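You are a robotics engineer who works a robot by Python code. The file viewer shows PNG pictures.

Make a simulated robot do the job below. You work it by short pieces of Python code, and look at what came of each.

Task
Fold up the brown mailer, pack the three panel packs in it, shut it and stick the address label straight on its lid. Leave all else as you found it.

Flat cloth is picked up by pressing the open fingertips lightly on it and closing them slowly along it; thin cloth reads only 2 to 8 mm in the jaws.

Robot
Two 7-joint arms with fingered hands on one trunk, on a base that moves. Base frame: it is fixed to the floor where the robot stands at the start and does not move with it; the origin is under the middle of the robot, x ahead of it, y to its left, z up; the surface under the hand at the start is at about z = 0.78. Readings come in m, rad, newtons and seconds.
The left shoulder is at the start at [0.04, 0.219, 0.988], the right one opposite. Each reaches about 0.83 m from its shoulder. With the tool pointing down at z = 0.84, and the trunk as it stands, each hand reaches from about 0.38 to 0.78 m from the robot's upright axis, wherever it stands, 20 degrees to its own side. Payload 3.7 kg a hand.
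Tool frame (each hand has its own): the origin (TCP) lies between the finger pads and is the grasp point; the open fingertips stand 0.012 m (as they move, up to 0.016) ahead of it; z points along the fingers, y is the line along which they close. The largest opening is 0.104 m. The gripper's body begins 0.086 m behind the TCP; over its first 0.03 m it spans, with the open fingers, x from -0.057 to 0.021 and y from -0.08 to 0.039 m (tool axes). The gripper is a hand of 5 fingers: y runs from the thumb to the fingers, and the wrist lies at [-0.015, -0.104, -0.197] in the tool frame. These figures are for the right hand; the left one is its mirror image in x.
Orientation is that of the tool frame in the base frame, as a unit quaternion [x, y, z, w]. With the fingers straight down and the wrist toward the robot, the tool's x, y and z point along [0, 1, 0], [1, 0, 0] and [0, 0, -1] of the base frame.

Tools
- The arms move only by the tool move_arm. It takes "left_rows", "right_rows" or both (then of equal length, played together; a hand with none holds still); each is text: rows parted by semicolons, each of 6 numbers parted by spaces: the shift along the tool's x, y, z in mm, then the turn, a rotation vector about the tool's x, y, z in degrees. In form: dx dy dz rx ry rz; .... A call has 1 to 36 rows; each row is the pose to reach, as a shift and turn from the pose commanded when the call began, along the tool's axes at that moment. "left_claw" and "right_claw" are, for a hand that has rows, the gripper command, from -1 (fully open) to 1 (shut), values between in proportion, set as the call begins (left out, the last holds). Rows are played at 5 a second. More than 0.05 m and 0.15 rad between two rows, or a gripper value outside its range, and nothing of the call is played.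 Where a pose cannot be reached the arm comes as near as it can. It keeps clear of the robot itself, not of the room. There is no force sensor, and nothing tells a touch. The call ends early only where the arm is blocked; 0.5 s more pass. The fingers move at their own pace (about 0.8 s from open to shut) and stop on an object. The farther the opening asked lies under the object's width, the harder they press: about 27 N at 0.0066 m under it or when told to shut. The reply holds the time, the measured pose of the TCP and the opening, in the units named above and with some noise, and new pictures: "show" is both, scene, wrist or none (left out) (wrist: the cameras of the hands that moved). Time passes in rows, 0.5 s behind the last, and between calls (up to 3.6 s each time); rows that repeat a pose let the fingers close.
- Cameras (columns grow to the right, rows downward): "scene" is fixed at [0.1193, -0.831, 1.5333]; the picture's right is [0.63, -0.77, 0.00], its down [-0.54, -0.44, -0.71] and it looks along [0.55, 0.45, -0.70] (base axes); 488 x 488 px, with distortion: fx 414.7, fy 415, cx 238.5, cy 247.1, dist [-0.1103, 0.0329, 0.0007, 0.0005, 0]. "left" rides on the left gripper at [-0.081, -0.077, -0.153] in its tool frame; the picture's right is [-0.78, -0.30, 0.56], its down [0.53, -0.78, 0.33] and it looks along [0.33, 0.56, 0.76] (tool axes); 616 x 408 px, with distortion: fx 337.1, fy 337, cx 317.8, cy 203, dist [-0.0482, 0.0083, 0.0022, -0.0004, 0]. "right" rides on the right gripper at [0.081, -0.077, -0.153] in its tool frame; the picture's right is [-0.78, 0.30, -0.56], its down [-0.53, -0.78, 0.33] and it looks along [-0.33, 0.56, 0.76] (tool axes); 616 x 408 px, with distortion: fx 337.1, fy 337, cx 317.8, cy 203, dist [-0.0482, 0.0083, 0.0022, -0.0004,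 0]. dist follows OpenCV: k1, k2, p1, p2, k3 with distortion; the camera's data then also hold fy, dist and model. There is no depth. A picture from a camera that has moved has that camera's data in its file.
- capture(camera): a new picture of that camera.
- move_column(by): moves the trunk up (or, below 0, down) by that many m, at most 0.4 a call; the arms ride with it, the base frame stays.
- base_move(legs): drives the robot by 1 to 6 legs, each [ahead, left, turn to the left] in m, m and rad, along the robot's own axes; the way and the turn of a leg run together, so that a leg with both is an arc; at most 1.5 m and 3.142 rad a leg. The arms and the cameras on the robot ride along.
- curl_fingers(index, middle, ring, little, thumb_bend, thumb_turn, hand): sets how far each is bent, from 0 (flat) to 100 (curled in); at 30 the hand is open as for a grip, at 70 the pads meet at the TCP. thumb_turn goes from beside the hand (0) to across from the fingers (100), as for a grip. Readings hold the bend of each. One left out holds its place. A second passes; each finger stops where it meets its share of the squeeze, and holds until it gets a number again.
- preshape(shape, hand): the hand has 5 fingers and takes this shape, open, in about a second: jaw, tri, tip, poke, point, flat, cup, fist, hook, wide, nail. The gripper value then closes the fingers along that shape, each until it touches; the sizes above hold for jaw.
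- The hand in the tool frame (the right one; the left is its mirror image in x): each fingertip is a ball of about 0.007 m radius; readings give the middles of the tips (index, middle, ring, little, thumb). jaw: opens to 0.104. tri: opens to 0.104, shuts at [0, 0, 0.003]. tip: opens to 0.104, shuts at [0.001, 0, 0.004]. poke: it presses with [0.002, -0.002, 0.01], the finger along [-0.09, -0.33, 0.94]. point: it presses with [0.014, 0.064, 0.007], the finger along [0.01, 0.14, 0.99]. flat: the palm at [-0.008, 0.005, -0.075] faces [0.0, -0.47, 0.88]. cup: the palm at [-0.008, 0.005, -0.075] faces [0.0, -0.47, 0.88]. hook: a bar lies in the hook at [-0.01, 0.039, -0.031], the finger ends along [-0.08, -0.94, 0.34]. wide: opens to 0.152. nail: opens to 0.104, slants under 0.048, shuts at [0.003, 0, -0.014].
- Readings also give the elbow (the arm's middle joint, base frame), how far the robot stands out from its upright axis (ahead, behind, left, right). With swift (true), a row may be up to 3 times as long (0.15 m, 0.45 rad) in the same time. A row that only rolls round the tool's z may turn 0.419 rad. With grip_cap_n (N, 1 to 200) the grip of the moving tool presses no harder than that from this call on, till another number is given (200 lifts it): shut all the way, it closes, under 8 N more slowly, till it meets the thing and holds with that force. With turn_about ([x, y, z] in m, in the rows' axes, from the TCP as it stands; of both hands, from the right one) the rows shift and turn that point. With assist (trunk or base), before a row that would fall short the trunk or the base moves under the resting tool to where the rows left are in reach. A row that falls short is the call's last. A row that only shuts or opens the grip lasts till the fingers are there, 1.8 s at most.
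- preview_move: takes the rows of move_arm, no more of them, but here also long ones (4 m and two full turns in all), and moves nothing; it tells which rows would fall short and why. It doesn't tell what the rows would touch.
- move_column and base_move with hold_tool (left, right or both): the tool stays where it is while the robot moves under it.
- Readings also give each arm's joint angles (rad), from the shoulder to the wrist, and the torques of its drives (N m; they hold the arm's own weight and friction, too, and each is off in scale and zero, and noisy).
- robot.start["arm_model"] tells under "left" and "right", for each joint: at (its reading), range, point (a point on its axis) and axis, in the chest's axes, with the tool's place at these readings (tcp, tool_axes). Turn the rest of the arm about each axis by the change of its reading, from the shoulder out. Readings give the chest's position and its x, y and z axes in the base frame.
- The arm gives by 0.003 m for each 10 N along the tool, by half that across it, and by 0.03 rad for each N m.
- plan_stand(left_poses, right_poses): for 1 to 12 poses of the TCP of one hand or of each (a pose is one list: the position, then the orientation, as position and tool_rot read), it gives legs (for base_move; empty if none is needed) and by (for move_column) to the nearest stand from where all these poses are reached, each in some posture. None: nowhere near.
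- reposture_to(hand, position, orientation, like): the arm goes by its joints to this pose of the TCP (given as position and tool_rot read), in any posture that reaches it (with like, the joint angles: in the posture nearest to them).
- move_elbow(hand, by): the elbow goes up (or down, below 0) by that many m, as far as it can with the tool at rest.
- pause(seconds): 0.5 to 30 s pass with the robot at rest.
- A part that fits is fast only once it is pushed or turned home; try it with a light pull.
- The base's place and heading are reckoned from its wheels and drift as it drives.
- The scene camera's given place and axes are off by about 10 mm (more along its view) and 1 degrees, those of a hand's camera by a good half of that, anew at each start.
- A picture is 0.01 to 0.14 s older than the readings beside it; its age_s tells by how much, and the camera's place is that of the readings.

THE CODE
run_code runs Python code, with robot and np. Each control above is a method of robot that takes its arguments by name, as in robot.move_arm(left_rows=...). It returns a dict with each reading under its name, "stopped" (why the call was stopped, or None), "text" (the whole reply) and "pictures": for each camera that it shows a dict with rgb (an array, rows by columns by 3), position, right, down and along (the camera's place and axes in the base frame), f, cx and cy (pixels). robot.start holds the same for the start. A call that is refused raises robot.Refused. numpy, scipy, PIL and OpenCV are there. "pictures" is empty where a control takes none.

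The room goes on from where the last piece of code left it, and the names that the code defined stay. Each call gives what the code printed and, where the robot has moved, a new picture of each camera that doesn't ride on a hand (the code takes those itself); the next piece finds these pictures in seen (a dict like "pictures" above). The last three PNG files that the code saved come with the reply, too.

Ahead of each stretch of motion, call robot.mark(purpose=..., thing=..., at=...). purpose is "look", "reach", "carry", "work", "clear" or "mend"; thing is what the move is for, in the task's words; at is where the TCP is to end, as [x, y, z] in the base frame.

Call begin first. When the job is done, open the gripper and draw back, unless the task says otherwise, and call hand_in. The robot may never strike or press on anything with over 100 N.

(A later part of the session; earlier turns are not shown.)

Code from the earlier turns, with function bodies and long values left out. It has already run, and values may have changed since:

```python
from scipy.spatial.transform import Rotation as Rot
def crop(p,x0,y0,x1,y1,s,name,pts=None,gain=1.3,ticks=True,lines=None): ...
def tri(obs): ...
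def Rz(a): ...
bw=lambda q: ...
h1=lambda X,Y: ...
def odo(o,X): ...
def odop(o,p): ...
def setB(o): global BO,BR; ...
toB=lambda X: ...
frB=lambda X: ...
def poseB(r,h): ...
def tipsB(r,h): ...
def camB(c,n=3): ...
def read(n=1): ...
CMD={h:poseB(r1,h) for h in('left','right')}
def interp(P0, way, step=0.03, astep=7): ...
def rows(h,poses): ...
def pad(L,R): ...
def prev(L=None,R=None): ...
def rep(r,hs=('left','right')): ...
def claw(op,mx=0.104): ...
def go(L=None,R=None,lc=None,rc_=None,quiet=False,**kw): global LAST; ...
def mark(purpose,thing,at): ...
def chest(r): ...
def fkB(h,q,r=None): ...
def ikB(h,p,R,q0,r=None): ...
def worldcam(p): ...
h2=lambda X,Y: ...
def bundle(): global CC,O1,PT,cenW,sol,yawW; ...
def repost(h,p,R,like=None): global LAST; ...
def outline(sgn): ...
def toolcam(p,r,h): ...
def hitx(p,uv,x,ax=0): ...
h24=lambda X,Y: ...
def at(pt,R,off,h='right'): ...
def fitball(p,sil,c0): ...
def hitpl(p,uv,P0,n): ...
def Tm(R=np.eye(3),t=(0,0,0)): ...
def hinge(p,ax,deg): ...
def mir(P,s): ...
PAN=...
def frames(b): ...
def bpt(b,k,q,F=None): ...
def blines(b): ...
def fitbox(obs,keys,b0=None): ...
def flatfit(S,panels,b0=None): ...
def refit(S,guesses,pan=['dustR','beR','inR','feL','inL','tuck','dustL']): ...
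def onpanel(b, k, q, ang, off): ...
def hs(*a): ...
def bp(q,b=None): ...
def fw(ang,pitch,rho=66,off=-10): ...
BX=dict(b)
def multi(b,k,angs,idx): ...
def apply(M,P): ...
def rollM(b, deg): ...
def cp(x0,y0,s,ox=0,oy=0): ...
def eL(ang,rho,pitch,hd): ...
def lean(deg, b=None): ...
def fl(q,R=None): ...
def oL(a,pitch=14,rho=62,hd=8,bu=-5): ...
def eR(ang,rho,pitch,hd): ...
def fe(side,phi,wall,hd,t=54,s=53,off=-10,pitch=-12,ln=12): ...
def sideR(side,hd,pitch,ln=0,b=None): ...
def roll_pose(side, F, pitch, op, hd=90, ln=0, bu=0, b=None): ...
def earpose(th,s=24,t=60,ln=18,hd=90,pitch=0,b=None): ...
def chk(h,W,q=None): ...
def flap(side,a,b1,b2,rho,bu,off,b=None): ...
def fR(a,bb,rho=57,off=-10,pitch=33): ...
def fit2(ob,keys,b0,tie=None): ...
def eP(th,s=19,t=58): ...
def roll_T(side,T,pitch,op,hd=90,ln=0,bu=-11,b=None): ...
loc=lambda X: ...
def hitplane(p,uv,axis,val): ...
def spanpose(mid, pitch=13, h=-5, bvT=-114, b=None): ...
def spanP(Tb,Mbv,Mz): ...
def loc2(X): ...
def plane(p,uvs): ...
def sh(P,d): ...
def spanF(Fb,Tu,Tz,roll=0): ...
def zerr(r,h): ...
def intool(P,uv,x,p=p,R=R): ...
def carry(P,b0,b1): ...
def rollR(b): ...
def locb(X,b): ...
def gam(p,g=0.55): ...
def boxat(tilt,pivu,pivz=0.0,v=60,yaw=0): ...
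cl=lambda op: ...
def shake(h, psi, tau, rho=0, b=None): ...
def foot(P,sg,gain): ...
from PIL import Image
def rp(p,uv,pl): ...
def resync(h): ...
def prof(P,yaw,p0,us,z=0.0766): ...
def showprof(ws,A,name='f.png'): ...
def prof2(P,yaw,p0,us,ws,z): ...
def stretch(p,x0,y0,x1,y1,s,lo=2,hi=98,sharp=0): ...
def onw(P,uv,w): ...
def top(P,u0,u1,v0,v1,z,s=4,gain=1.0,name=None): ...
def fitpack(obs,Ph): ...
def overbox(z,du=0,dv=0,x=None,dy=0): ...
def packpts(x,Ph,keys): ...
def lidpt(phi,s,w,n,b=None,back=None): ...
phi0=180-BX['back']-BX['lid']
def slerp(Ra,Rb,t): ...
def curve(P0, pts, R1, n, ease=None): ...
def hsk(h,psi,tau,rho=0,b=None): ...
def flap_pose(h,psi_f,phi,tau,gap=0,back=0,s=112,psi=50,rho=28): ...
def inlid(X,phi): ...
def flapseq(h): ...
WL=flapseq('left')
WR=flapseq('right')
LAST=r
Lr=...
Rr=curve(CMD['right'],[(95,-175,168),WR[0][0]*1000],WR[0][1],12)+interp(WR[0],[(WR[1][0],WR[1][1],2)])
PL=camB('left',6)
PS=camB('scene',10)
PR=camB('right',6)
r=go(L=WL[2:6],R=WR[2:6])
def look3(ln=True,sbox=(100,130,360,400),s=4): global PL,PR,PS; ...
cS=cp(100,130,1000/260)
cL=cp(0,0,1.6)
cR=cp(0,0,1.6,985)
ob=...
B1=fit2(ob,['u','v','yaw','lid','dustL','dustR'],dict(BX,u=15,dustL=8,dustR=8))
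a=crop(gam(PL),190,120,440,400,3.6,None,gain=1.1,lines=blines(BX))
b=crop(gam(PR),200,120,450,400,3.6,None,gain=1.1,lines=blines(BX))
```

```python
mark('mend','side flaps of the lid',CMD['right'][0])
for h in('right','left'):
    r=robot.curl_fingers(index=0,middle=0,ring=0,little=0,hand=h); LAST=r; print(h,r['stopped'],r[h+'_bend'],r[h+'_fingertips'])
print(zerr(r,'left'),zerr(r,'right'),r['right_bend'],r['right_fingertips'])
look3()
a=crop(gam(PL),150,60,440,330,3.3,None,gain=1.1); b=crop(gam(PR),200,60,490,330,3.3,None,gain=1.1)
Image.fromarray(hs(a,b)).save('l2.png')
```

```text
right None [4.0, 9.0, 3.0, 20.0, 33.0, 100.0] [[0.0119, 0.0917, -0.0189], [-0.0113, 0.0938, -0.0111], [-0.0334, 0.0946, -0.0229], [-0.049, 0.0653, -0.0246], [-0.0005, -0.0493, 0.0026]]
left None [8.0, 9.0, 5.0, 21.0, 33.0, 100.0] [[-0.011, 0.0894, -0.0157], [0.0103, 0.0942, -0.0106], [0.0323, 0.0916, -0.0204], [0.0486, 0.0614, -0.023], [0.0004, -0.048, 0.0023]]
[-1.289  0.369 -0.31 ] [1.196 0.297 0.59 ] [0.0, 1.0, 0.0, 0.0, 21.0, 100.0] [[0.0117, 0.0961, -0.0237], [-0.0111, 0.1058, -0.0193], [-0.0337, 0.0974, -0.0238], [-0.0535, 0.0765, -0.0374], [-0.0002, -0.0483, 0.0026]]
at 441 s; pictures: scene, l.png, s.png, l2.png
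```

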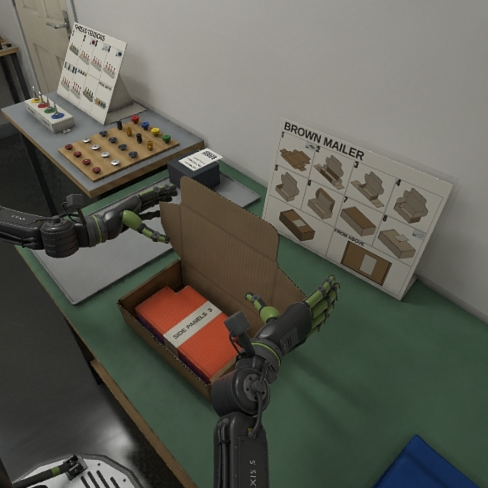

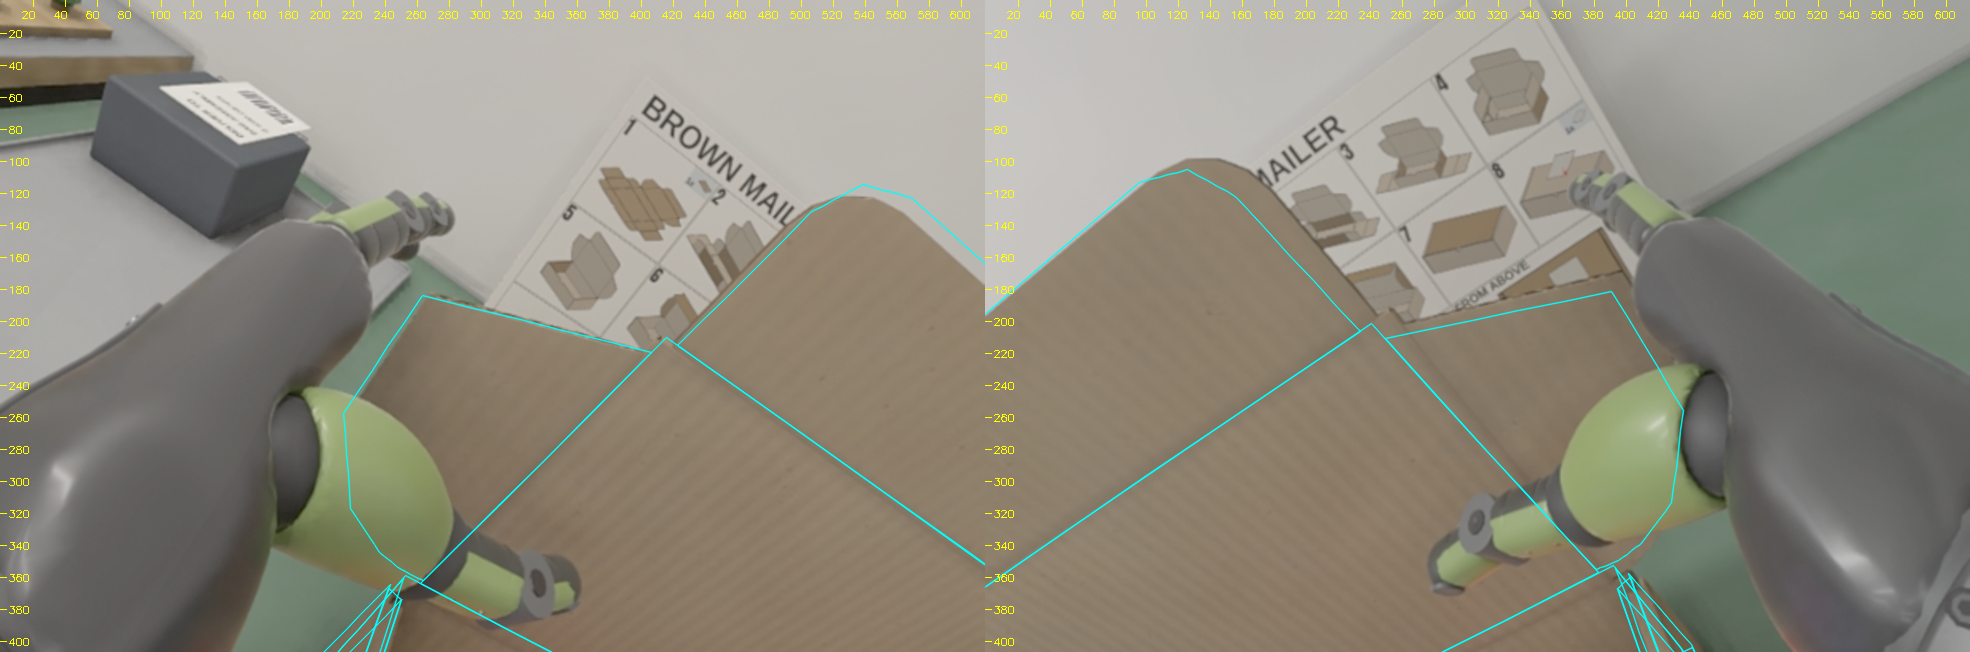

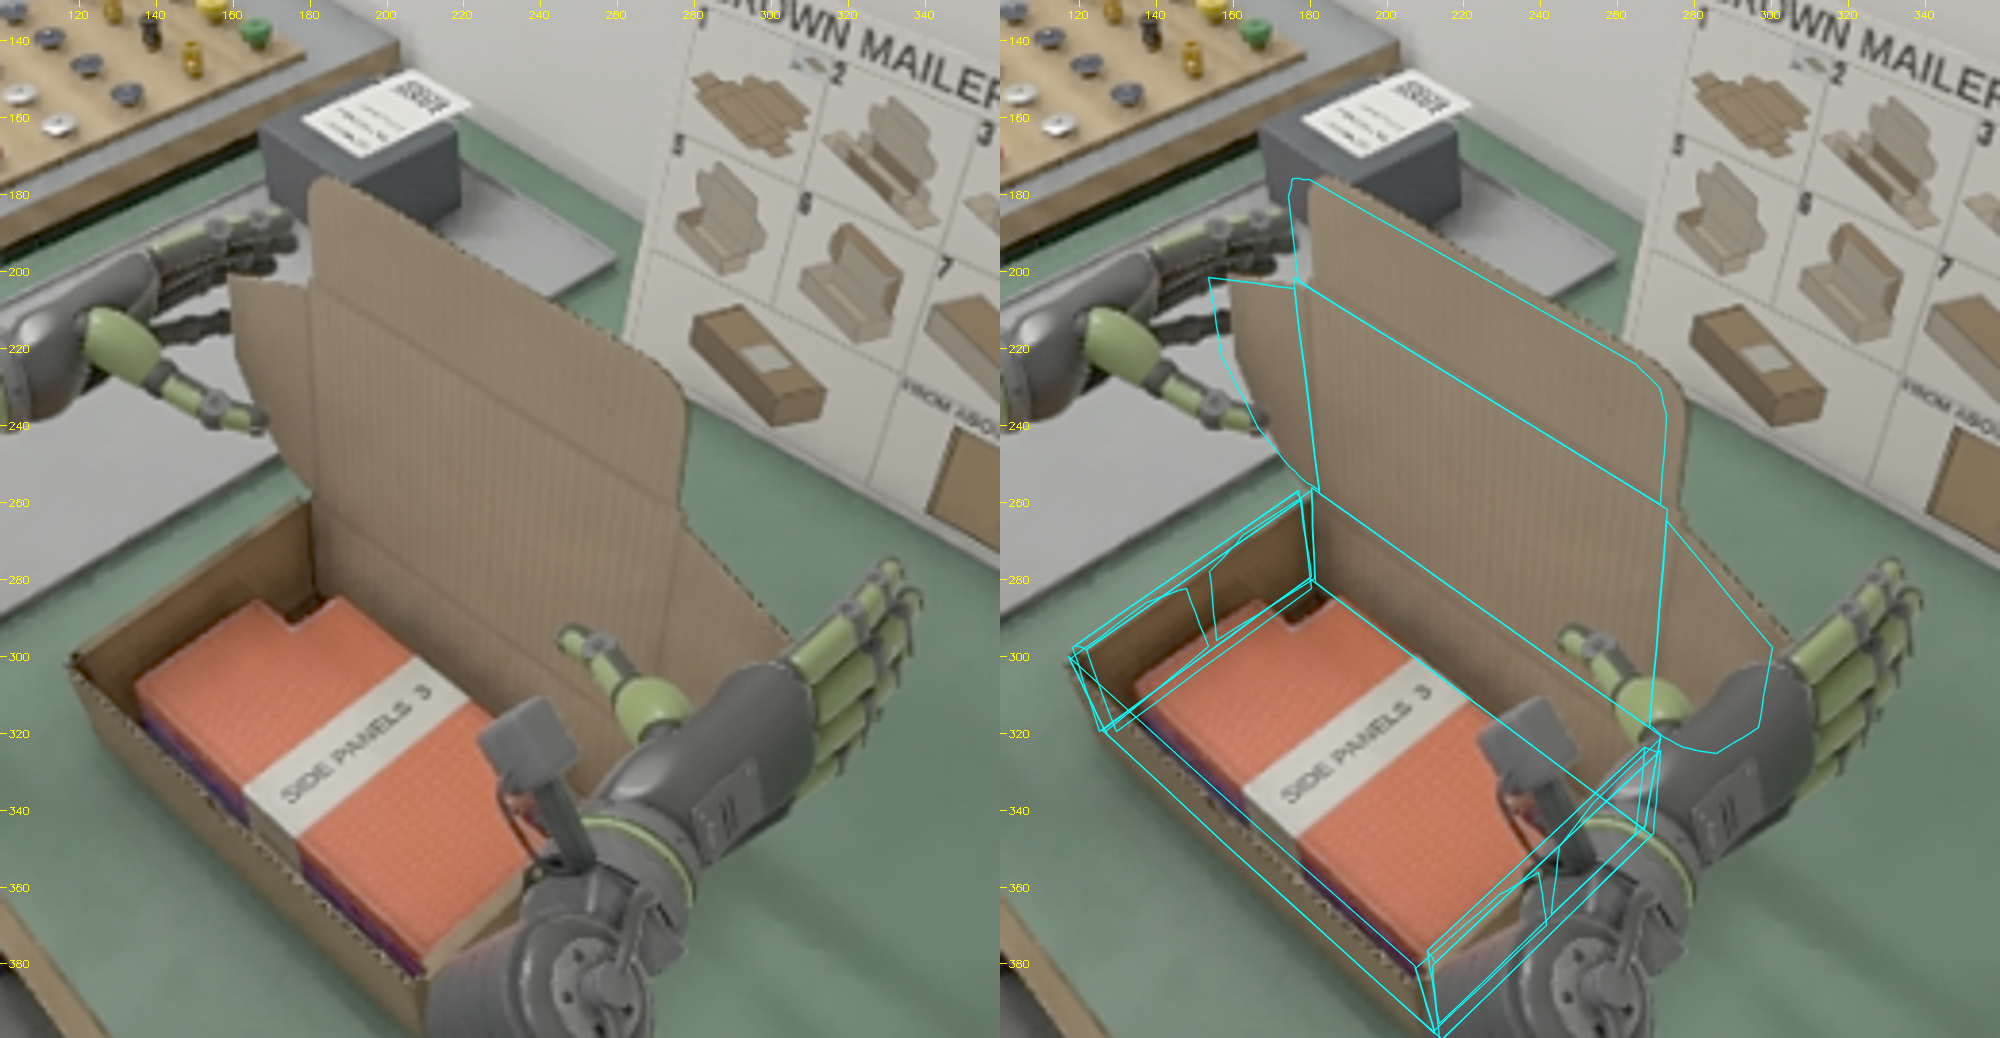

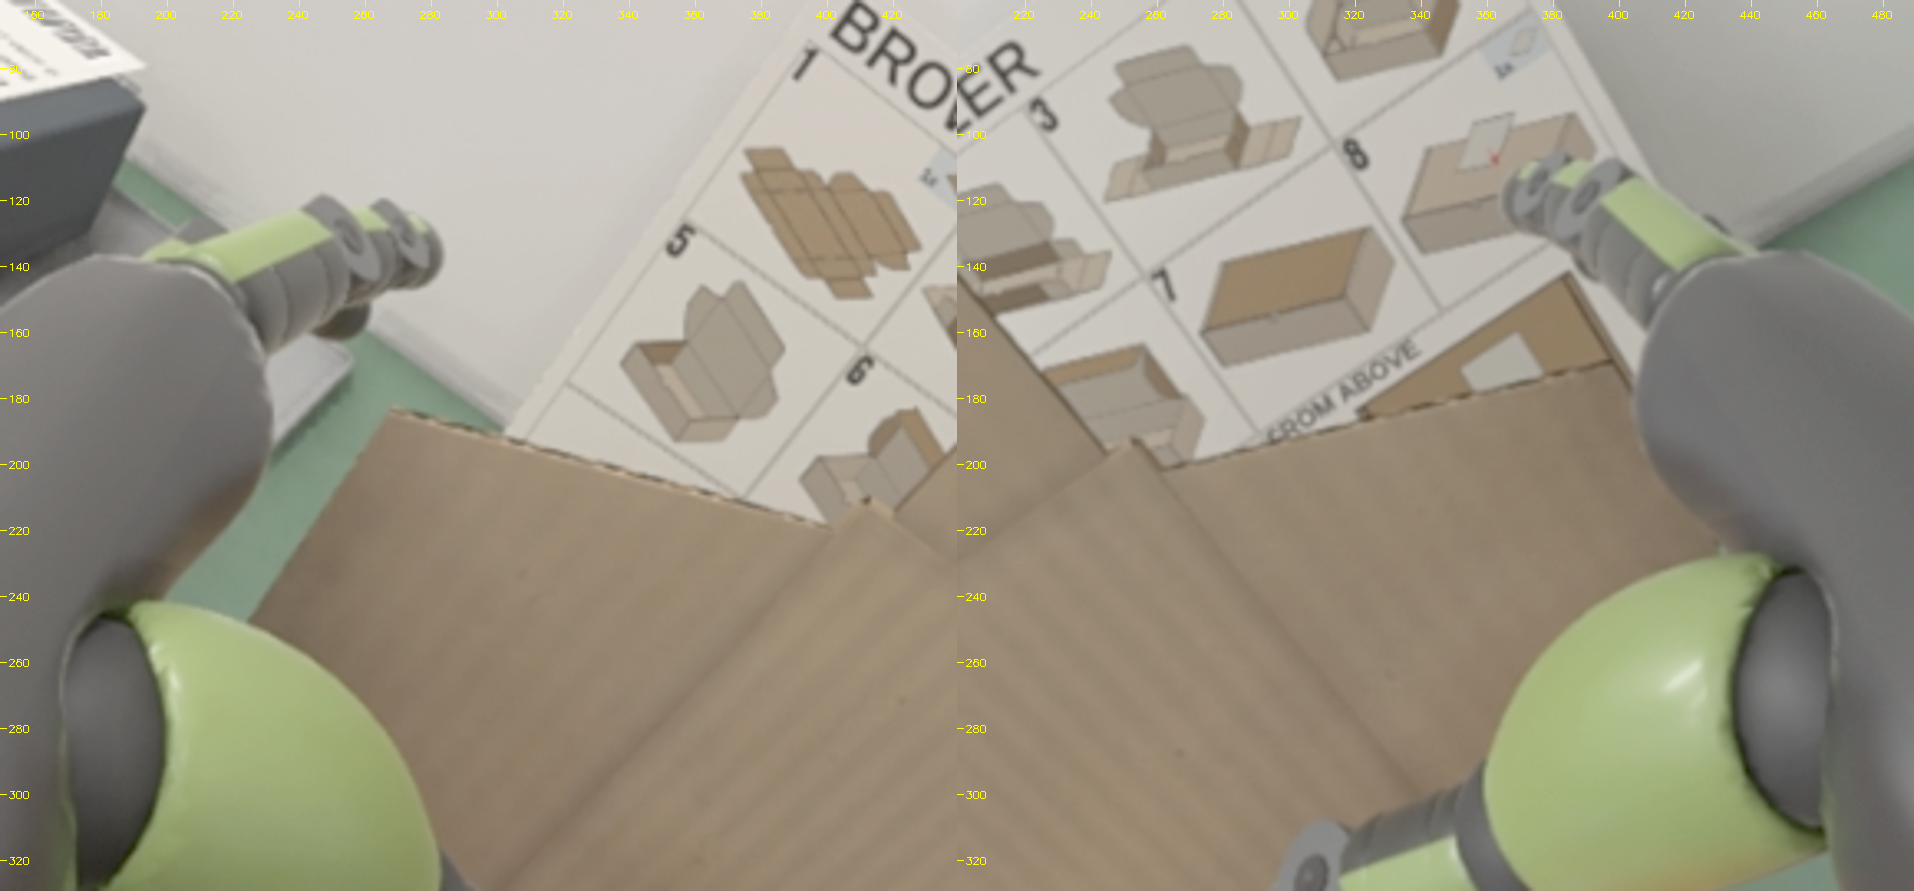

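```python
cS=cp(100,130,1000/260); cL=cp(150,60,3.3); cR=cp(200,60,3.3,957)
ob=[(PS,'front',(-158.5,134),cS(70,668)),(PS,'base',(-82,139,-3),cS(98,745)),(PS,'inL',(78,222),cS(305,499)),(PS,'lid',(317,126.5),cS(308,285)),(PS,'lid',(317,-126.5),cS(683,510)),(PS,'dustL',(286,196),cS(231,279)),
 (PL,'lid',(317,124),cL(868,499)),(PL,'dustL',(286,196),cL(390,409)),(PL,'dustL',(310,130),cL(832,530)),(PR,'lid',(317,-124),cR(1133,439)),(PR,'dustR',(286,-196),cR(1610,361)),(PR,'dustR',(310,-130),cR(1165,470))]
B1=fit2(ob,['u','v','yaw','lid','dustL','dustR'],dict(BX))
BX.update(B1)
print(tri([(PL,cL(390,409)),(PS,cS(231,279))]), bpt(BX,'dustL',(286,196)))
fT=np.array([0,0.88,0.47]); fT/=np.linalg.norm(fT); nT=np.array([0,-fT[2],fT[1]])
def paddle(h,yw,tau,rho,b=None):
    b=b or BX; s=1 if h=='right' else -1; a,t,r_=np.radians([yw,tau,rho])
    f=np.array([np.cos(a)*np.cos(t),-s*np.sin(a)*np.cos(t),-np.sin(t)]); n0=np.array([np.sin(a),s*np.cos(a),0]); up=s*np.cross(f,n0)
    N=n0*np.cos(r_)-up*np.sin(r_)
    return Rz(np.radians(b['yaw']))@np.c_[np.cross(f,N),f,N]@np.c_[[1,0,0],fT,nT].T
AI=np.array([0.0117,0.0961,-0.0237])-0.044*fT-np.array([0.002,0,0])
def edge_pose(h,psi_f,phi,du=0,gap=0,s=119,yw=14,tau=14,rho=27):
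    sg=-1 if h=='right' else 1; a=np.radians(psi_f)
    E=lidpt(phi,s,sg*(126.5+69.5*np.cos(a)+(8.3+1.5*np.sin(a)+gap)/np.cos(np.radians(yw))),69.5*np.sin(a))+Rz(np.radians(BX['yaw']))@np.array([du,0,0])/1000
    return at(E,paddle(h,yw,tau,rho),AI,h)
phi0=180-BX['back']-BX['lid']; print(phi0)
SEQ=[(2,phi0,0,5),(2,phi0,-2,-1),(6,phi0-3,-6,-3),(16,phi0-4,-3,-3),(28,phi0-4,5,-2),(42,phi0-3,16,-1),(56,phi0-2,30,0),(70,phi0-1,44,0),(84,phi0-1,54,0),(97,phi0-2,58,0),
     (97,84,58,0),(97,74,58,0),(97,64,58,0),(97,55,58,0),(97,47,58,0)]
WL=[edge_pose('left',*x) for x in SEQ]; WR=[edge_pose('right',*x) for x in SEQ]
for h,W in(('left',WL),('right',WR)):
    print(h,(W[0][0]-CMD[h][0])*1000,np.degrees(Rot.from_matrix(W[0][1]@CMD[h][1].T).magnitude())); chk(h,[W[i] for i in(0,3,6,9,12,14)])
FT=[(0.0117,0.0961,-0.0237),(-0.0111,0.1058,-0.0193),(-0.0337,0.0974,-0.0238),(-0.0535,0.0765,-0.0374),(0,-0.0483,0.0026),(-0.011,0.024,-0.064),(-0.028,0.022,-0.066),(-0.045,0.018,-0.07),(-0.05,-0.04,-0.11),(0.081,-0.077,-0.153),(-0.015,-0.104,-0.197)]
for i in(0,9,14):
    b=dict(BX); o=bpt(BX,'base',(SEQ[i][2],0))[0]*1000; b.update(u=o[0],v=o[1]); P=WR[i]; print(i,[locb(P[0]+P[1]@np.array(t),b).round(0).tolist() for t in FT])
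```

```text
{'u': 17.1, 'v': 68.3, 'yaw': 4.7, 'lid': 0.7, 'dustL': 4.0, 'dustR': 4.8} res [-1.3, -0.7, -0.0, -0.4, -1.4, 2.2, 0.1, -2.4, 0.3, -0.6, -2.3, -1.0, 11.4, 1.1, 6.3, 0.1, 4.6, -4.6, -7.4, 1.8, -2.4, 0.7, 0.1, -3.4]
(array([0.101, 0.274, 0.198]), [array([-0.2,  1.3]), array([-0. , -0.4])]) [[0.094 0.271 0.205]]
94.75701181880977
left [-12.408  -3.279 -14.5  ] 16.11710779953507
[ 76. 221. 165.] [ 1.15  0.9  -1.22  2.19  0.3  -1.24  2.47] e 0.0000 m 0.33 elb [-237.  545.  209.]
[ 49. 208. 165.] [ 1.14  0.89 -1.23  2.28  0.27 -1.34  2.51] e 0.0000 m 0.23 elb [-236.  542.  206.]
[ 50. 184. 167.] [ 1.15  0.8  -1.24  2.26  0.26 -1.41  2.52] e 0.0000 m 0.25 elb [-216.  522.  200.]
[ 71. 139. 168.] [ 1.18  0.63 -1.27  2.14  0.23 -1.46  2.51] e 0.0001 m 0.37 elb [-183.  478.  194.]
[ 20. 135. 122.] [ 1.07  0.64 -1.36  2.28  0.06 -1.55  2.61] e 0.0002 m 0.24 elb [-199.  482.  165.]
[  2. 133.  86.] [ 0.98  0.65 -1.43  2.28 -0.08 -1.54  2.66] e 0.0000 m 0.23 elb [-211.  483.  145.]
right [-14.583 -14.056 -14.5  ] 16.472708779372436
[101. -73. 165.] [ 1.03  0.98 -1.04  2.03  0.51 -0.9   2.15] e 0.0000 m 0.48 elb [-270. -384.  201.]
[ 72. -65. 165.] [ 1.    1.01 -1.03  2.15  0.47 -0.96  2.21] e 0.0000 m 0.37 elb [-280. -390.  200.]
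[ 69. -41. 167.] [ 1.01  0.94 -1.04  2.16  0.43 -1.05  2.24] e 0.0000 m 0.35 elb [-264. -377.  193.]
[ 81.   7. 168.] [ 1.05  0.76 -1.07  2.1   0.36 -1.15  2.25] e 0.0001 m 0.41 elb [-226. -338.  178.]
[ 30.   3. 122.] [ 0.89  0.84 -1.11  2.26  0.18 -1.17  2.36] e 0.0000 m 0.25 elb [-259. -355.  156.]
[13.  2. 86.] [ 0.78  0.86 -1.15  2.28  0.04 -1.13  2.41] e 0.0000 m 0.24 elb [-278. -359.  140.]
0 [[137.0, -219.0, 186.0], [140.0, -231.0, 164.0], [124.0, -238.0, 147.0], [94.0, -242.0, 137.0], [35.0, -116.0, 164.0], [52.0, -210.0, 187.0], [44.0, -217.0, 173.0], [34.0, -224.0, 161.0], [-35.0, -216.0, 177.0], [-45.0, -171.0, 312.0], [-120.0, -221.0, 251.0]]
9 [[67.0, -138.0, 189.0], [70.0, -150.0, 167.0], [53.0, -156.0, 150.0], [23.0, -160.0, 140.0], [-35.0, -34.0, 167.0], [-18.0, -129.0, 190.0], [-26.0, -135.0, 177.0], [-37.0, -142.0, 164.0], [-105.0, -135.0, 180.0], [-116.0, -90.0, 315.0], [-191.0, -140.0, 255.0]]
14 [[-2.0, -138.0, 107.0], [1.0, -150.0, 85.0], [-15.0, -156.0, 68.0], [-45.0, -160.0, 58.0], [-104.0, -34.0, 85.0], [-87.0, -129.0, 108.0], [-95.0, -135.0, 95.0], [-105.0, -142.0, 82.0], [-174.0, -135.0, 98.0], [-184.0, -90.0, 233.0], [-260.0, -140.0, 172.0]]
at 441 s; pictures: none, as the robot has not moved
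```

```python
import inspect
print(BX); print(SEQ)
look3()
```

```text
{'u': np.float64(17.063000645350314), 'v': np.float64(68.29681786361913), 'yaw': np.float64(4.686278989123078), 'z': 0, 'tilt': 0, 'roll': 0, 'front': 84.5, 'back': 84.5, 'lid': np.float64(0.742988181190227), 'tuck': 0.0, 'feL': 90, 'beL': 90, 'outL': 90, 'topL': 90, 'inL': 90, 'dustL': np.float64(4.010362434758706), 'feR': np.float64(86.8999028249488), 'beR': np.float64(88.70641252431078), 'outR': 90, 'topR': 90, 'inR': 90, 'dustR': np.float64(4.840027632623638)}
[(2, np.float64(94.75701181880977), 0, 5), (2, np.float64(94.75701181880977), -2, -1), (6, np.float64(91.75701181880977), -6, -3), (16, np.float64(90.75701181880977), -3, -3), (28, np.float64(90.75701181880977), 5, -2), (42, np.float64(91.75701181880977), 16, -1), (56, np.float64(92.75701181880977), 30, 0), (70, np.float64(93.75701181880977), 44, 0), (84, np.float64(93.75701181880977), 54, 0), (97, np.float64(92.75701181880977), 58, 0), (97, 84, 58, 0), (97, 74, 58, 0), (97, 64, 58, 0), (97, 55, 58, 0), (97, 47, 58, 0)]
at 441 s; pictures: l.png, s.png
```

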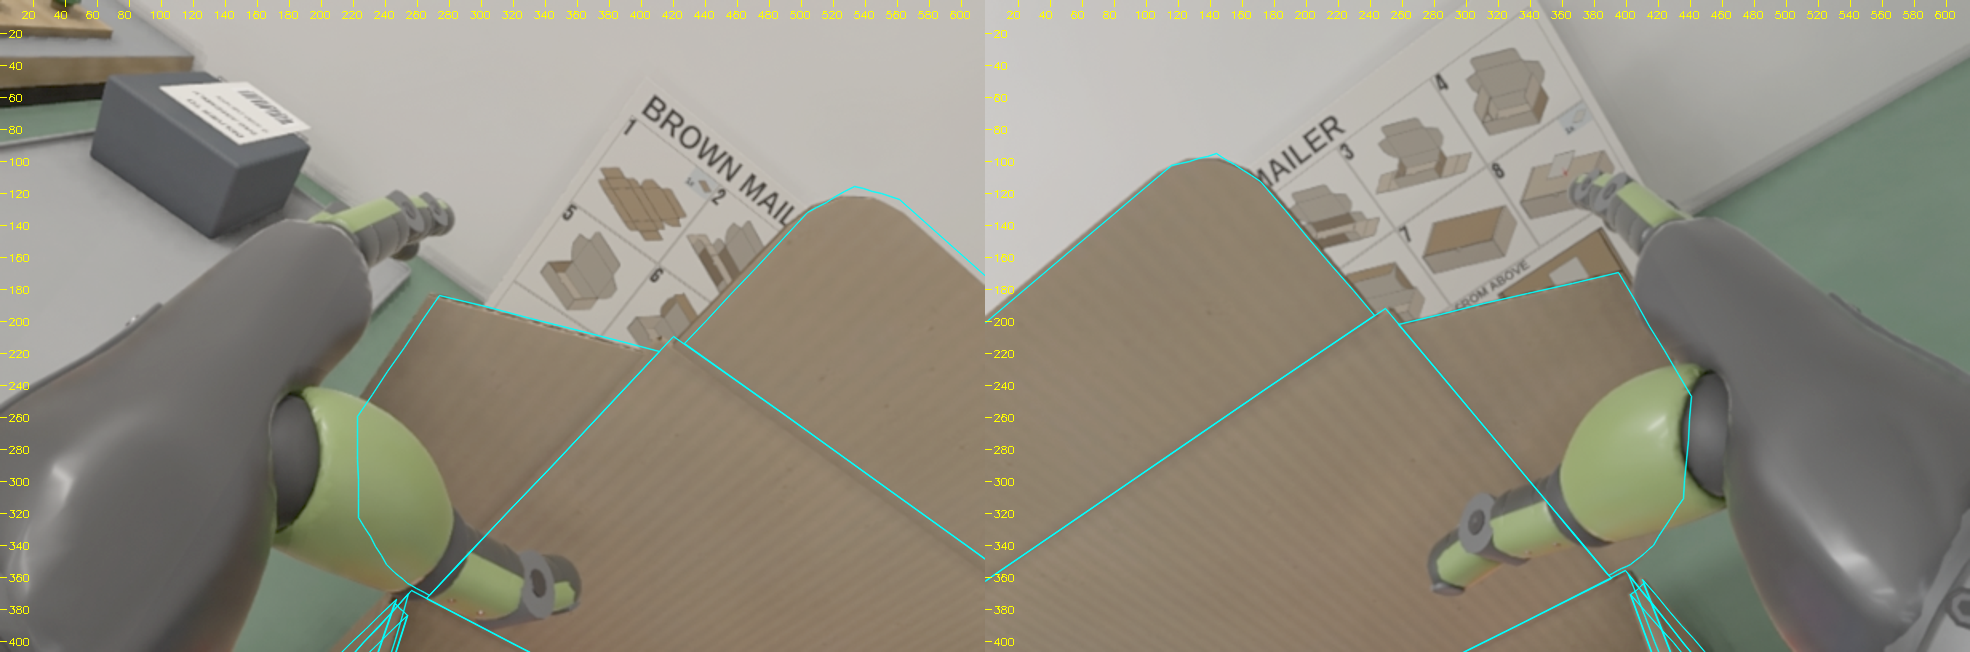

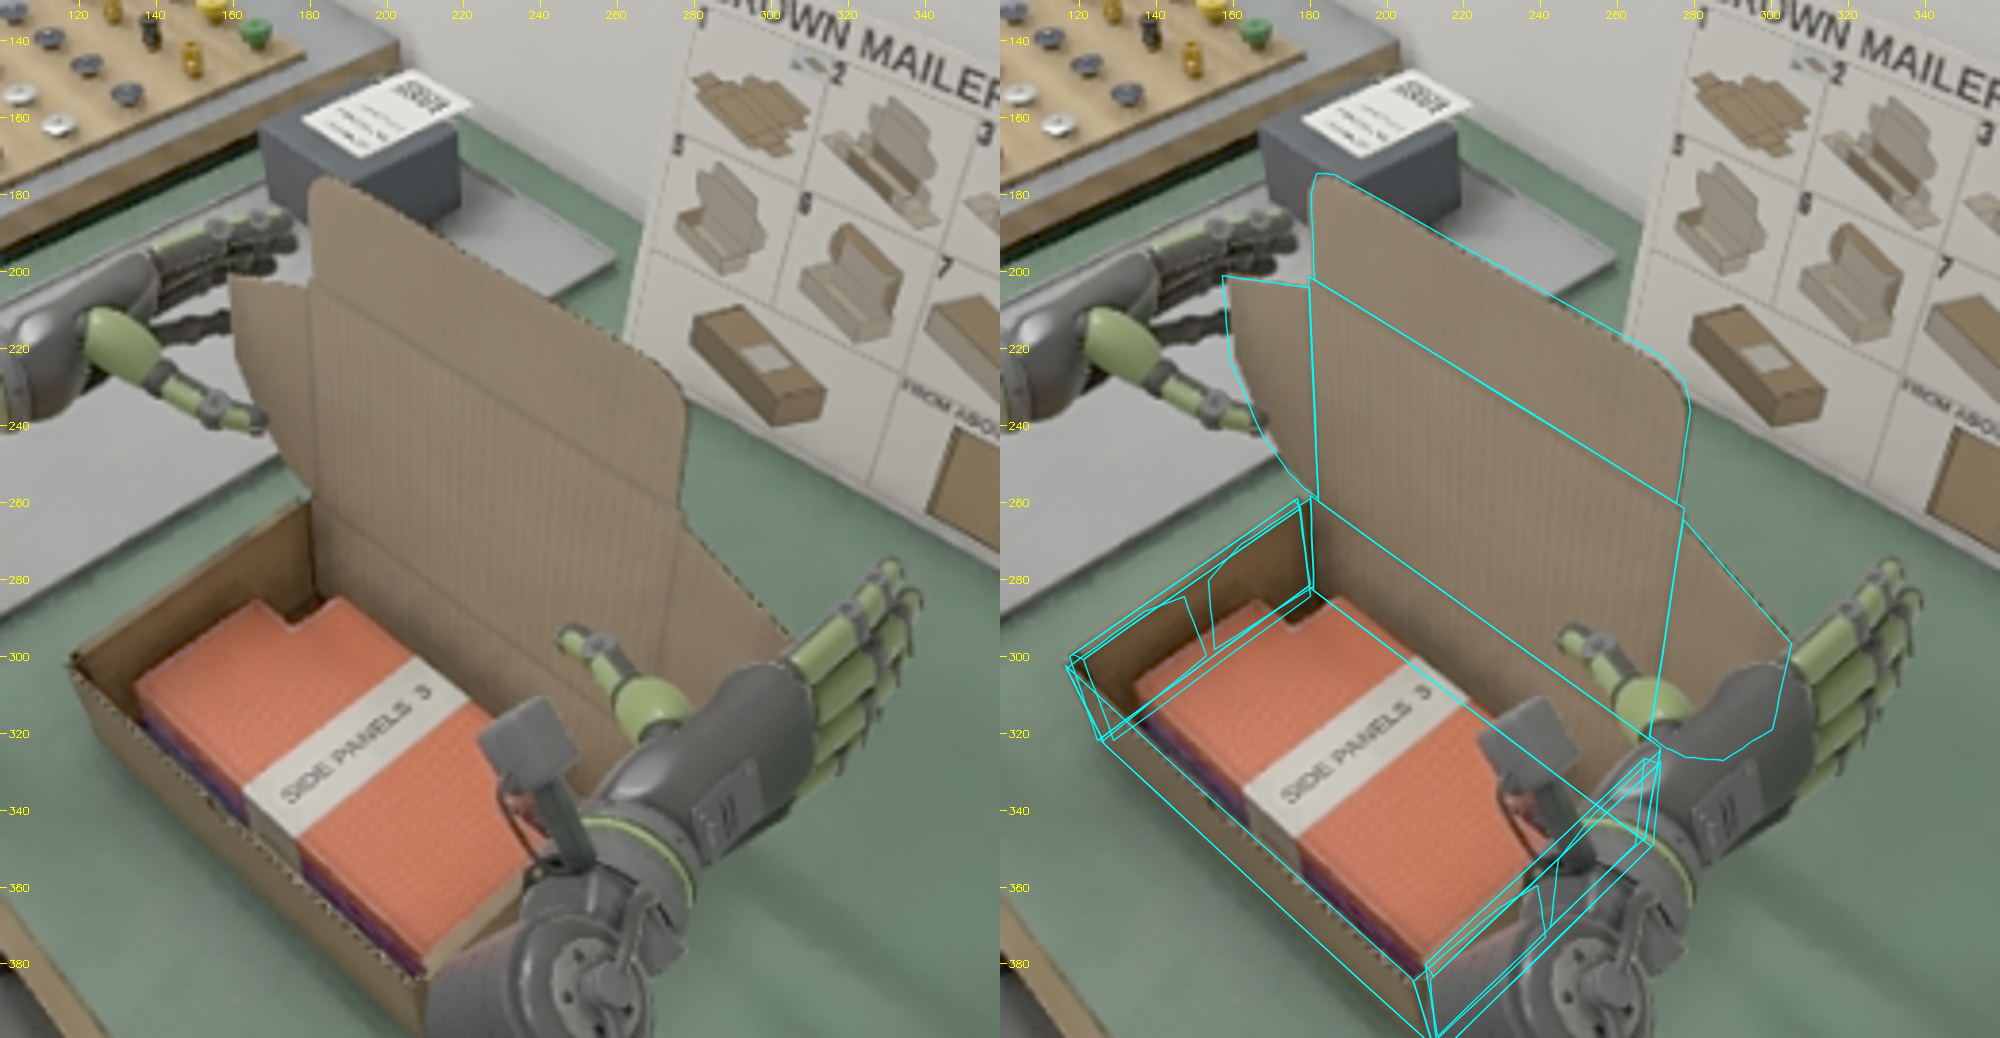

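```python
print(AI,fT,nT)
WL=[edge_pose('left',*x,s=116) for x in SEQ]; WR=[edge_pose('right',*x,s=116) for x in SEQ]
for h,W in(('left',WL),('right',WR)):
    print(h,(CMD[h][0]*1000).round(0)); print((np.array(tipsB(LAST,h))*1000).round(0))
    for P in W: print((P[0]*1000).round(0), ((P[0]+P[1]@(AI*[-1 if h=='left' else 1,1,1]))*1000).round(0))
print(LAST['text'][:1800])
```

```text
[ 0.01   0.057 -0.044] [0.    0.882 0.471] [ 0.    -0.471  0.882]
left [ 89. 225. 179.]
[[146. 290. 205.]
 [151. 296. 184.]
 [141. 307. 165.]
 [115. 295. 147.]
 [ 53. 193. 172.]]
[ 76. 221. 162.] [ 95. 285. 192.]
[ 75. 215. 162.] [ 93. 279. 192.]
[ 60. 211. 162.] [ 79. 275. 192.]
[ 49. 208. 162.] [ 68. 272. 192.]
[ 44. 204. 162.] [ 63. 268. 193.]
[ 44. 195. 163.] [ 63. 259. 194.]
[ 50. 184. 164.] [ 69. 248. 195.]
[ 60. 170. 166.] [ 78. 234. 196.]
[ 67. 154. 166.] [ 86. 218. 196.]
[ 70. 139. 165.] [ 89. 203. 195.]
[ 53. 137. 154.] [ 72. 201. 184.]
[ 36. 136. 138.] [ 54. 200. 169.]
[ 21. 135. 120.] [ 40. 199. 150.]
[ 11. 134. 101.] [ 29. 198. 132.]
[  4. 133.  84.] [ 23. 197. 114.]
right [115. -59. 179.]
[[ 188. -122.  210.]
 [ 197. -130.  188.]
 [ 187. -136.  167.]
 [ 162. -143.  149.]
 [  76.  -33.  173.]]
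[100. -73. 162.] [ 129. -133.  192.]
[ 98. -67. 162.] [ 127. -127.  192.]
[ 83. -66. 162.] [ 112. -126.  192.]
[ 72. -65. 162.] [ 100. -125.  192.]
[ 66. -61. 162.] [  95. -121.  193.]
[ 64. -53. 163.] [  93. -113.  194.]
[ 68. -41. 164.] [  97. -101.  195.]
[ 76. -25. 166.] [104. -85. 196.]
[ 80.  -8. 166.] [109. -68. 196.]
[ 81.   7. 165.] [110. -53. 195.]
[ 64.   6. 154.] [ 93. -54. 184.]
[ 46.   5. 138.] [ 75. -55. 169.]
[ 32.   3. 120.] [ 61. -57. 150.]
[ 22.   2. 101.] [ 50. -58. 132.]
[15.  2. 84.] [ 44. -58. 114.]
t: 441.3
left_position: [0.5537, -0.2772, 0.9631]
left_tool_rot: [0.42, 0.681, -0.245, 0.547]
left_opening: 0.1235
left_shape: fingers
left_bend: [8.0, 9.0, 5.0, 21.0, 33.0, 100.0]
left_fingertips: [[-0.011, 0.0894, -0.0157], [0.0103, 0.0942, -0.0106], [0.0323, 0.0916, -0.0204], [0.0486, 0.0614, -0.023], [0.0004, -0.048, 0.0023]]
left_joint angles: [0.986, 0.97, -1.18, 2.154, -0.08, -0.953, 2.649]
left_joint torques: [11.28, 5.53, 4.2, 2.37, -1.04, 0.15, -0.23]
left_elbow: [0.2513, 0.1003, 0.9737]
right_position: [0.5432, -0.5619, 0.964]
right_tool_rot: [0.699, 0.387, 0.56, -0.219]
right_opening: 0.1322
right_shape: fingers
right_bend: [0.0, 1.0, 0.0, 0.0, 21.0, 100.0]
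right_fingertips: [[0.0117, 0.0961, -0.0237], [-0.0111, 0.1058, -0.0193], [-0.0337, 0.0974, -0.0238], [-0.0535, 0.0765, -0.0374], [-0.0002, -0.0483, 0.0026]]
right_joint angles: [0.82, 0.922, -0.894, 1.957, 0.213, -0.578, 2.255]
right_joint torques: [12.3, 4.25, 6.24, 2.52, -0.62, 0.72, -0.09]
right_elbow: [0.1026, -0.8217, 0.9473]
trunk travel left (down, up): [-0.313, 0.159]
robot x, y, heading: [-0.0227, -0.3361, -0.15]
stands out: [0.685, 0.393, 0.54, 0.54]
chest position: [-0.0224, -0.335, 1.0738]
chest axes: [[0.9894, -0.1453, -0.0015], [0.1453, 0.9894, 0.0001], [0.0015, -0.0003, 1.0]]
at 441 s; pictures: none, as the robot has not moved
```

```python
L=interp(CMD['left'],[WL[0]+(3,)])+WL[1:5]; R=interp(CMD['right'],[WR[0]+(3,)])+WR[1:5]
prev(L+WL[5:],R+WR[5:])
for h,W in(('left',L),('right',R)):
    for P in W[:3]: print(h,((P[0]+P[1]@(AI*[-1 if h=='left' else 1,1,1]))*1000).round(0), inlid(P[0]+P[1]@(AI*[-1 if h=='left' else 1,1,1]),94.8).round(0))
    P=CMD[h];print(inlid(P[0]+P[1]@(AI*[-1 if h=='left' else 1,1,1]),94.8).round(0))
```

```text
every row is in reach
left fingertips at the last pose, as now bent (base frame): [[0.526, -0.297, 0.885], [0.526, -0.289, 0.863], [0.514, -0.275, 0.85], [0.483, -0.284, 0.837], [0.421, -0.386, 0.867]]
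right fingertips at the last pose, as now bent (base frame): [[0.513, -0.564, 0.89], [0.515, -0.576, 0.867], [0.498, -0.581, 0.851], [0.469, -0.583, 0.84], [0.418, -0.454, 0.866]]
left [101. 288. 203.] [127. 212.  -3.]
left [ 98. 287. 197.] [122. 211.  -0.]
left [ 95. 285. 192.] [116. 210.   3.]
[133. 214.  -6.]
right [ 138. -124.  203.] [ 128. -202.   -6.]
right [ 133. -129.  197.] [ 122. -206.   -2.]
right [ 129. -133.  192.] [ 116. -210.    3.]
[ 133. -198.  -11.]
at 441 s; pictures: scene
```

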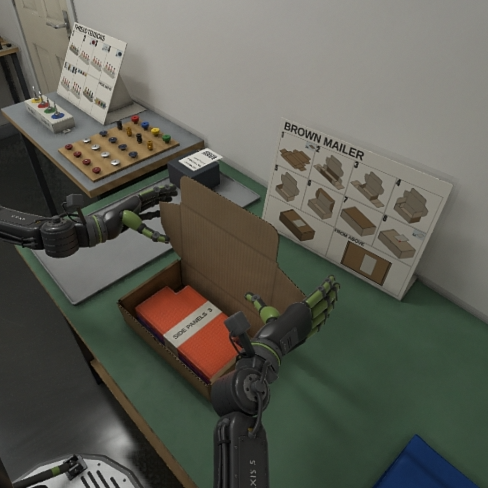

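```python
R[0]=sh(R[0],[0,-5,0]); R[1]=sh(R[1],[0,-3,0])
mark('work','dust flaps of the mailer',R[-1][0])
r=go(L=L,R=R)
for h in('left','right'): print(r[h+'_bend'], r[h+'_joint torques'])
look3()
```

```text
left p [ 44.6 204.8 160.9] err [ 0.4  0.9 -1.2] [-0.  -0.   0.1] open 0.1327 q [ 1.11  0.89 -1.22  2.3   0.25 -1.35  2.52] elb [-240.  542.  204.]
   tips [[103.8, 283.2, 183.5], [104.8, 294.1, 160.4], [90.2, 299.7, 143.7], [59.4, 293.5, 132.5], [11.1, 170.3, 159.7]] tq [11.3  3.9  3.8  1.9 -1.   0.2 -0.2]
right p [ 66.7 -61.1 160.8] err [ 0.8 -0.  -1.3] [ 0.  -0.3 -0.2] open 0.1322 q [ 0.93  0.99 -0.98  2.17  0.43 -1.    2.21] elb [-280. -388.  190.]
   tips [[137.8, -127.5, 182.7], [141.5, -139.2, 160.7], [126.0, -147.0, 143.4], [96.5, -153.1, 133.1], [28.1, -32.1, 159.5]] tq [11.5  3.9  6.2  1.6 -0.8  0.7 -0.1]
[0.0, 0.0, 0.0, 6.0, 21.0, 100.0] [11.3, 3.86, 3.82, 1.87, -1.05, 0.23, -0.24]
[0.0, 1.0, 0.0, 0.0, 21.0, 100.0] [11.47, 3.94, 6.18, 1.61, -0.76, 0.68, -0.11]
at 443 s; pictures: scene, l.png, s.png
```

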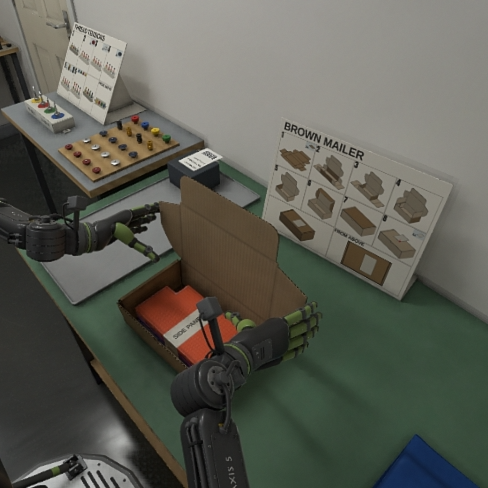

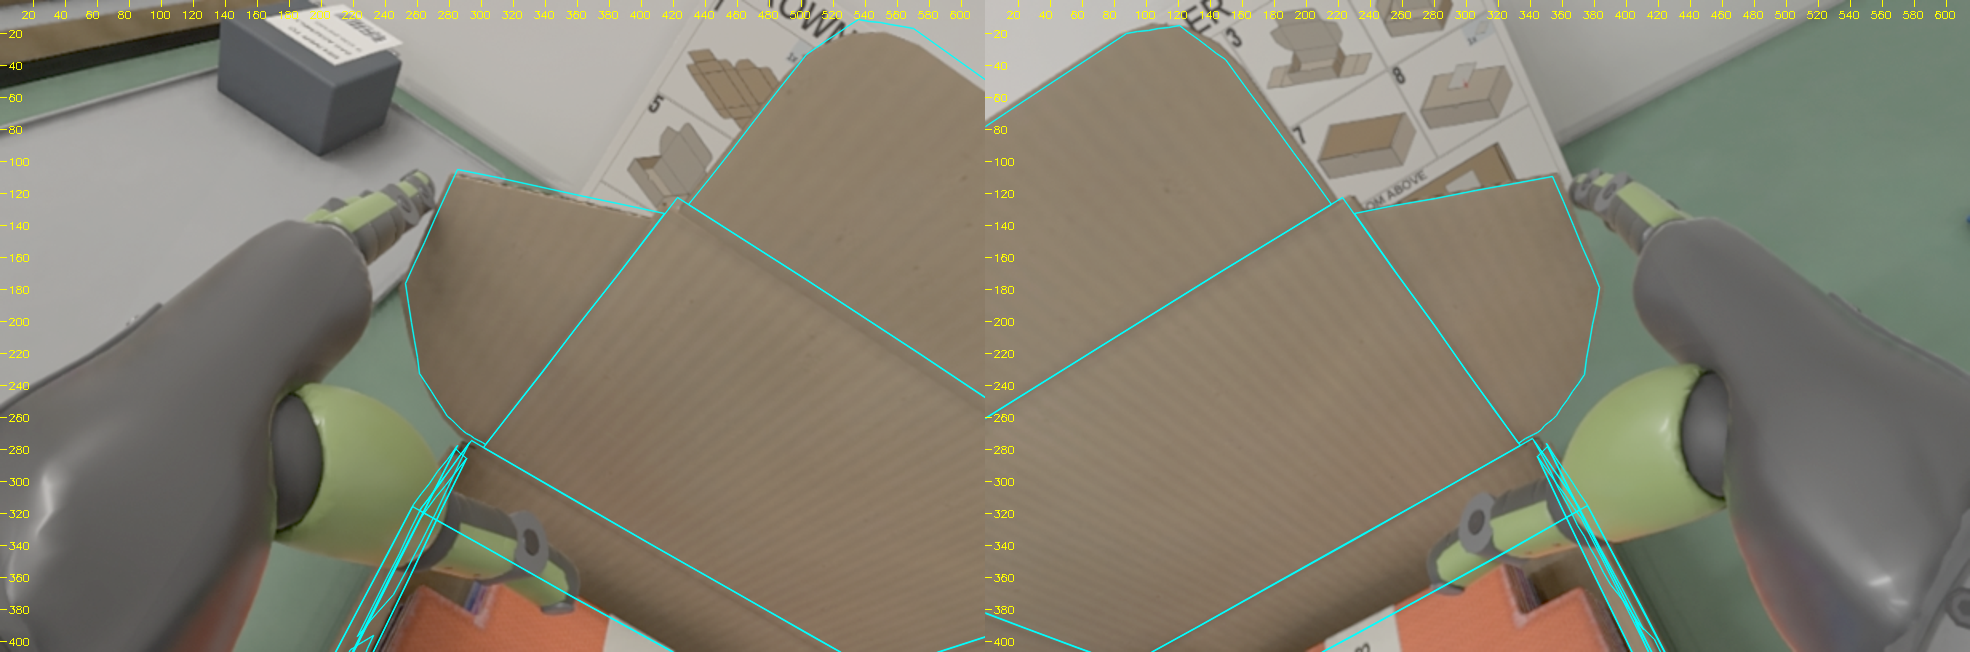

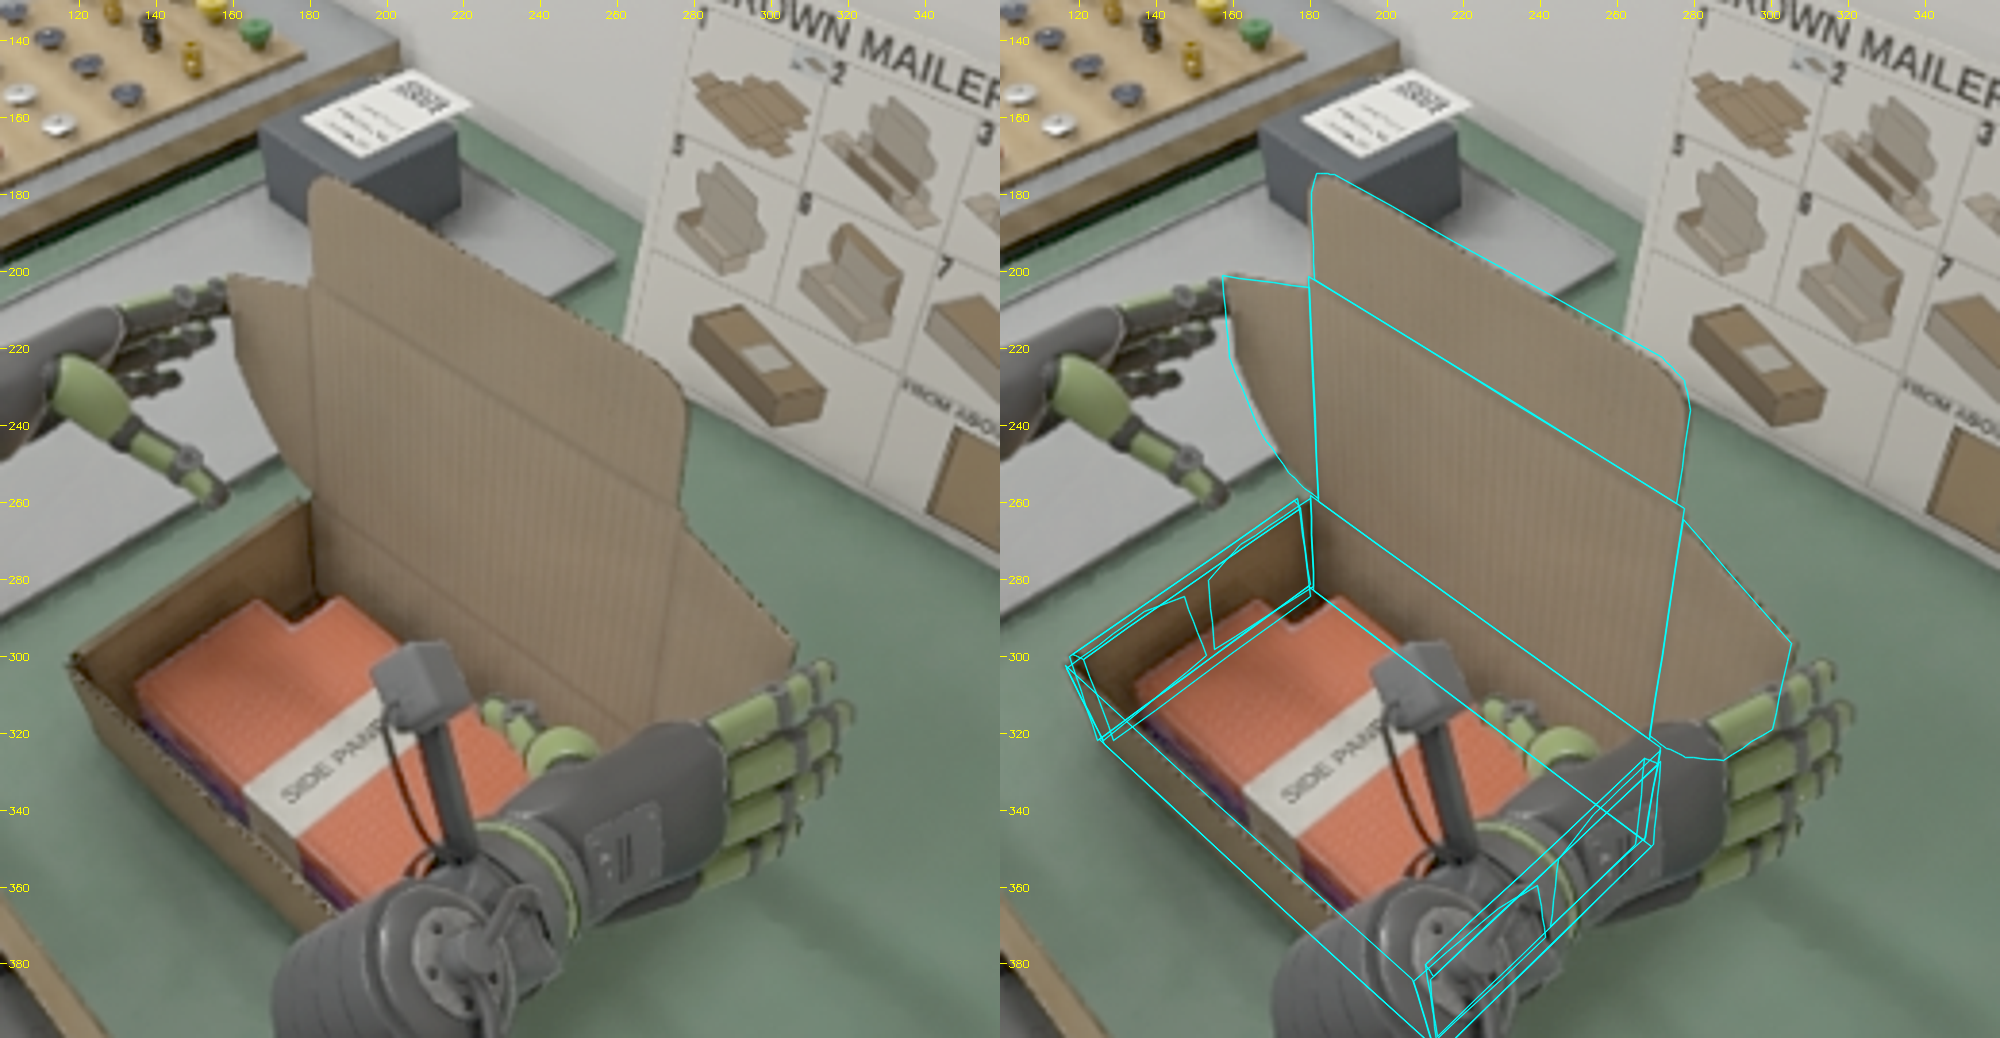

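```python
for h in('left','right'):
    T=tipsB(LAST,h); print(h,[inlid(t,94.8).round(1).tolist() for t in T])
def fline(h):
    P=poseB(LAST,h); T=tipsB(LAST,h)
    return [np.array([P[0]+P[1]@(AI*[-1 if h=='left' else 1,1,1]),T[0]])]
a=crop(gam(PL),170,70,330,230,6,None,gain=1.0,lines=blines(BX)+fline('left')); b=crop(gam(PR),300,70,460,230,6,None,gain=1.0,lines=blines(BX)+fline('right'))
Image.fromarray(hs(a,b)).save('l.png')
a=crop(gam(PL),170,70,330,230,6,None,gain=1.0); b=crop(gam(PR),300,70,460,230,6,None,gain=1.0)
Image.fromarray(hs(a,b)).save('l2.png')
print(PAN['dustL'])
```

```text
left [[108.3, 207.1, -7.0], [85.5, 217.8, -10.8], [67.7, 224.7, 1.9], [53.8, 221.0, 32.0], [76.1, 102.2, 92.3]]
right [[107.5, -205.0, -7.4], [85.9, -217.0, -11.9], [67.3, -223.5, 2.7], [54.5, -227.1, 31.6], [75.9, -100.9, 91.9]]
('lid', (0, 126.5, 0), (1, 0, 0), [(161, 126.5), (162, 138), (167, 151), (185, 173), (229, 196), (286, 196), (310, 126.5)])
at 443 s; pictures: l.png, l2.png
```

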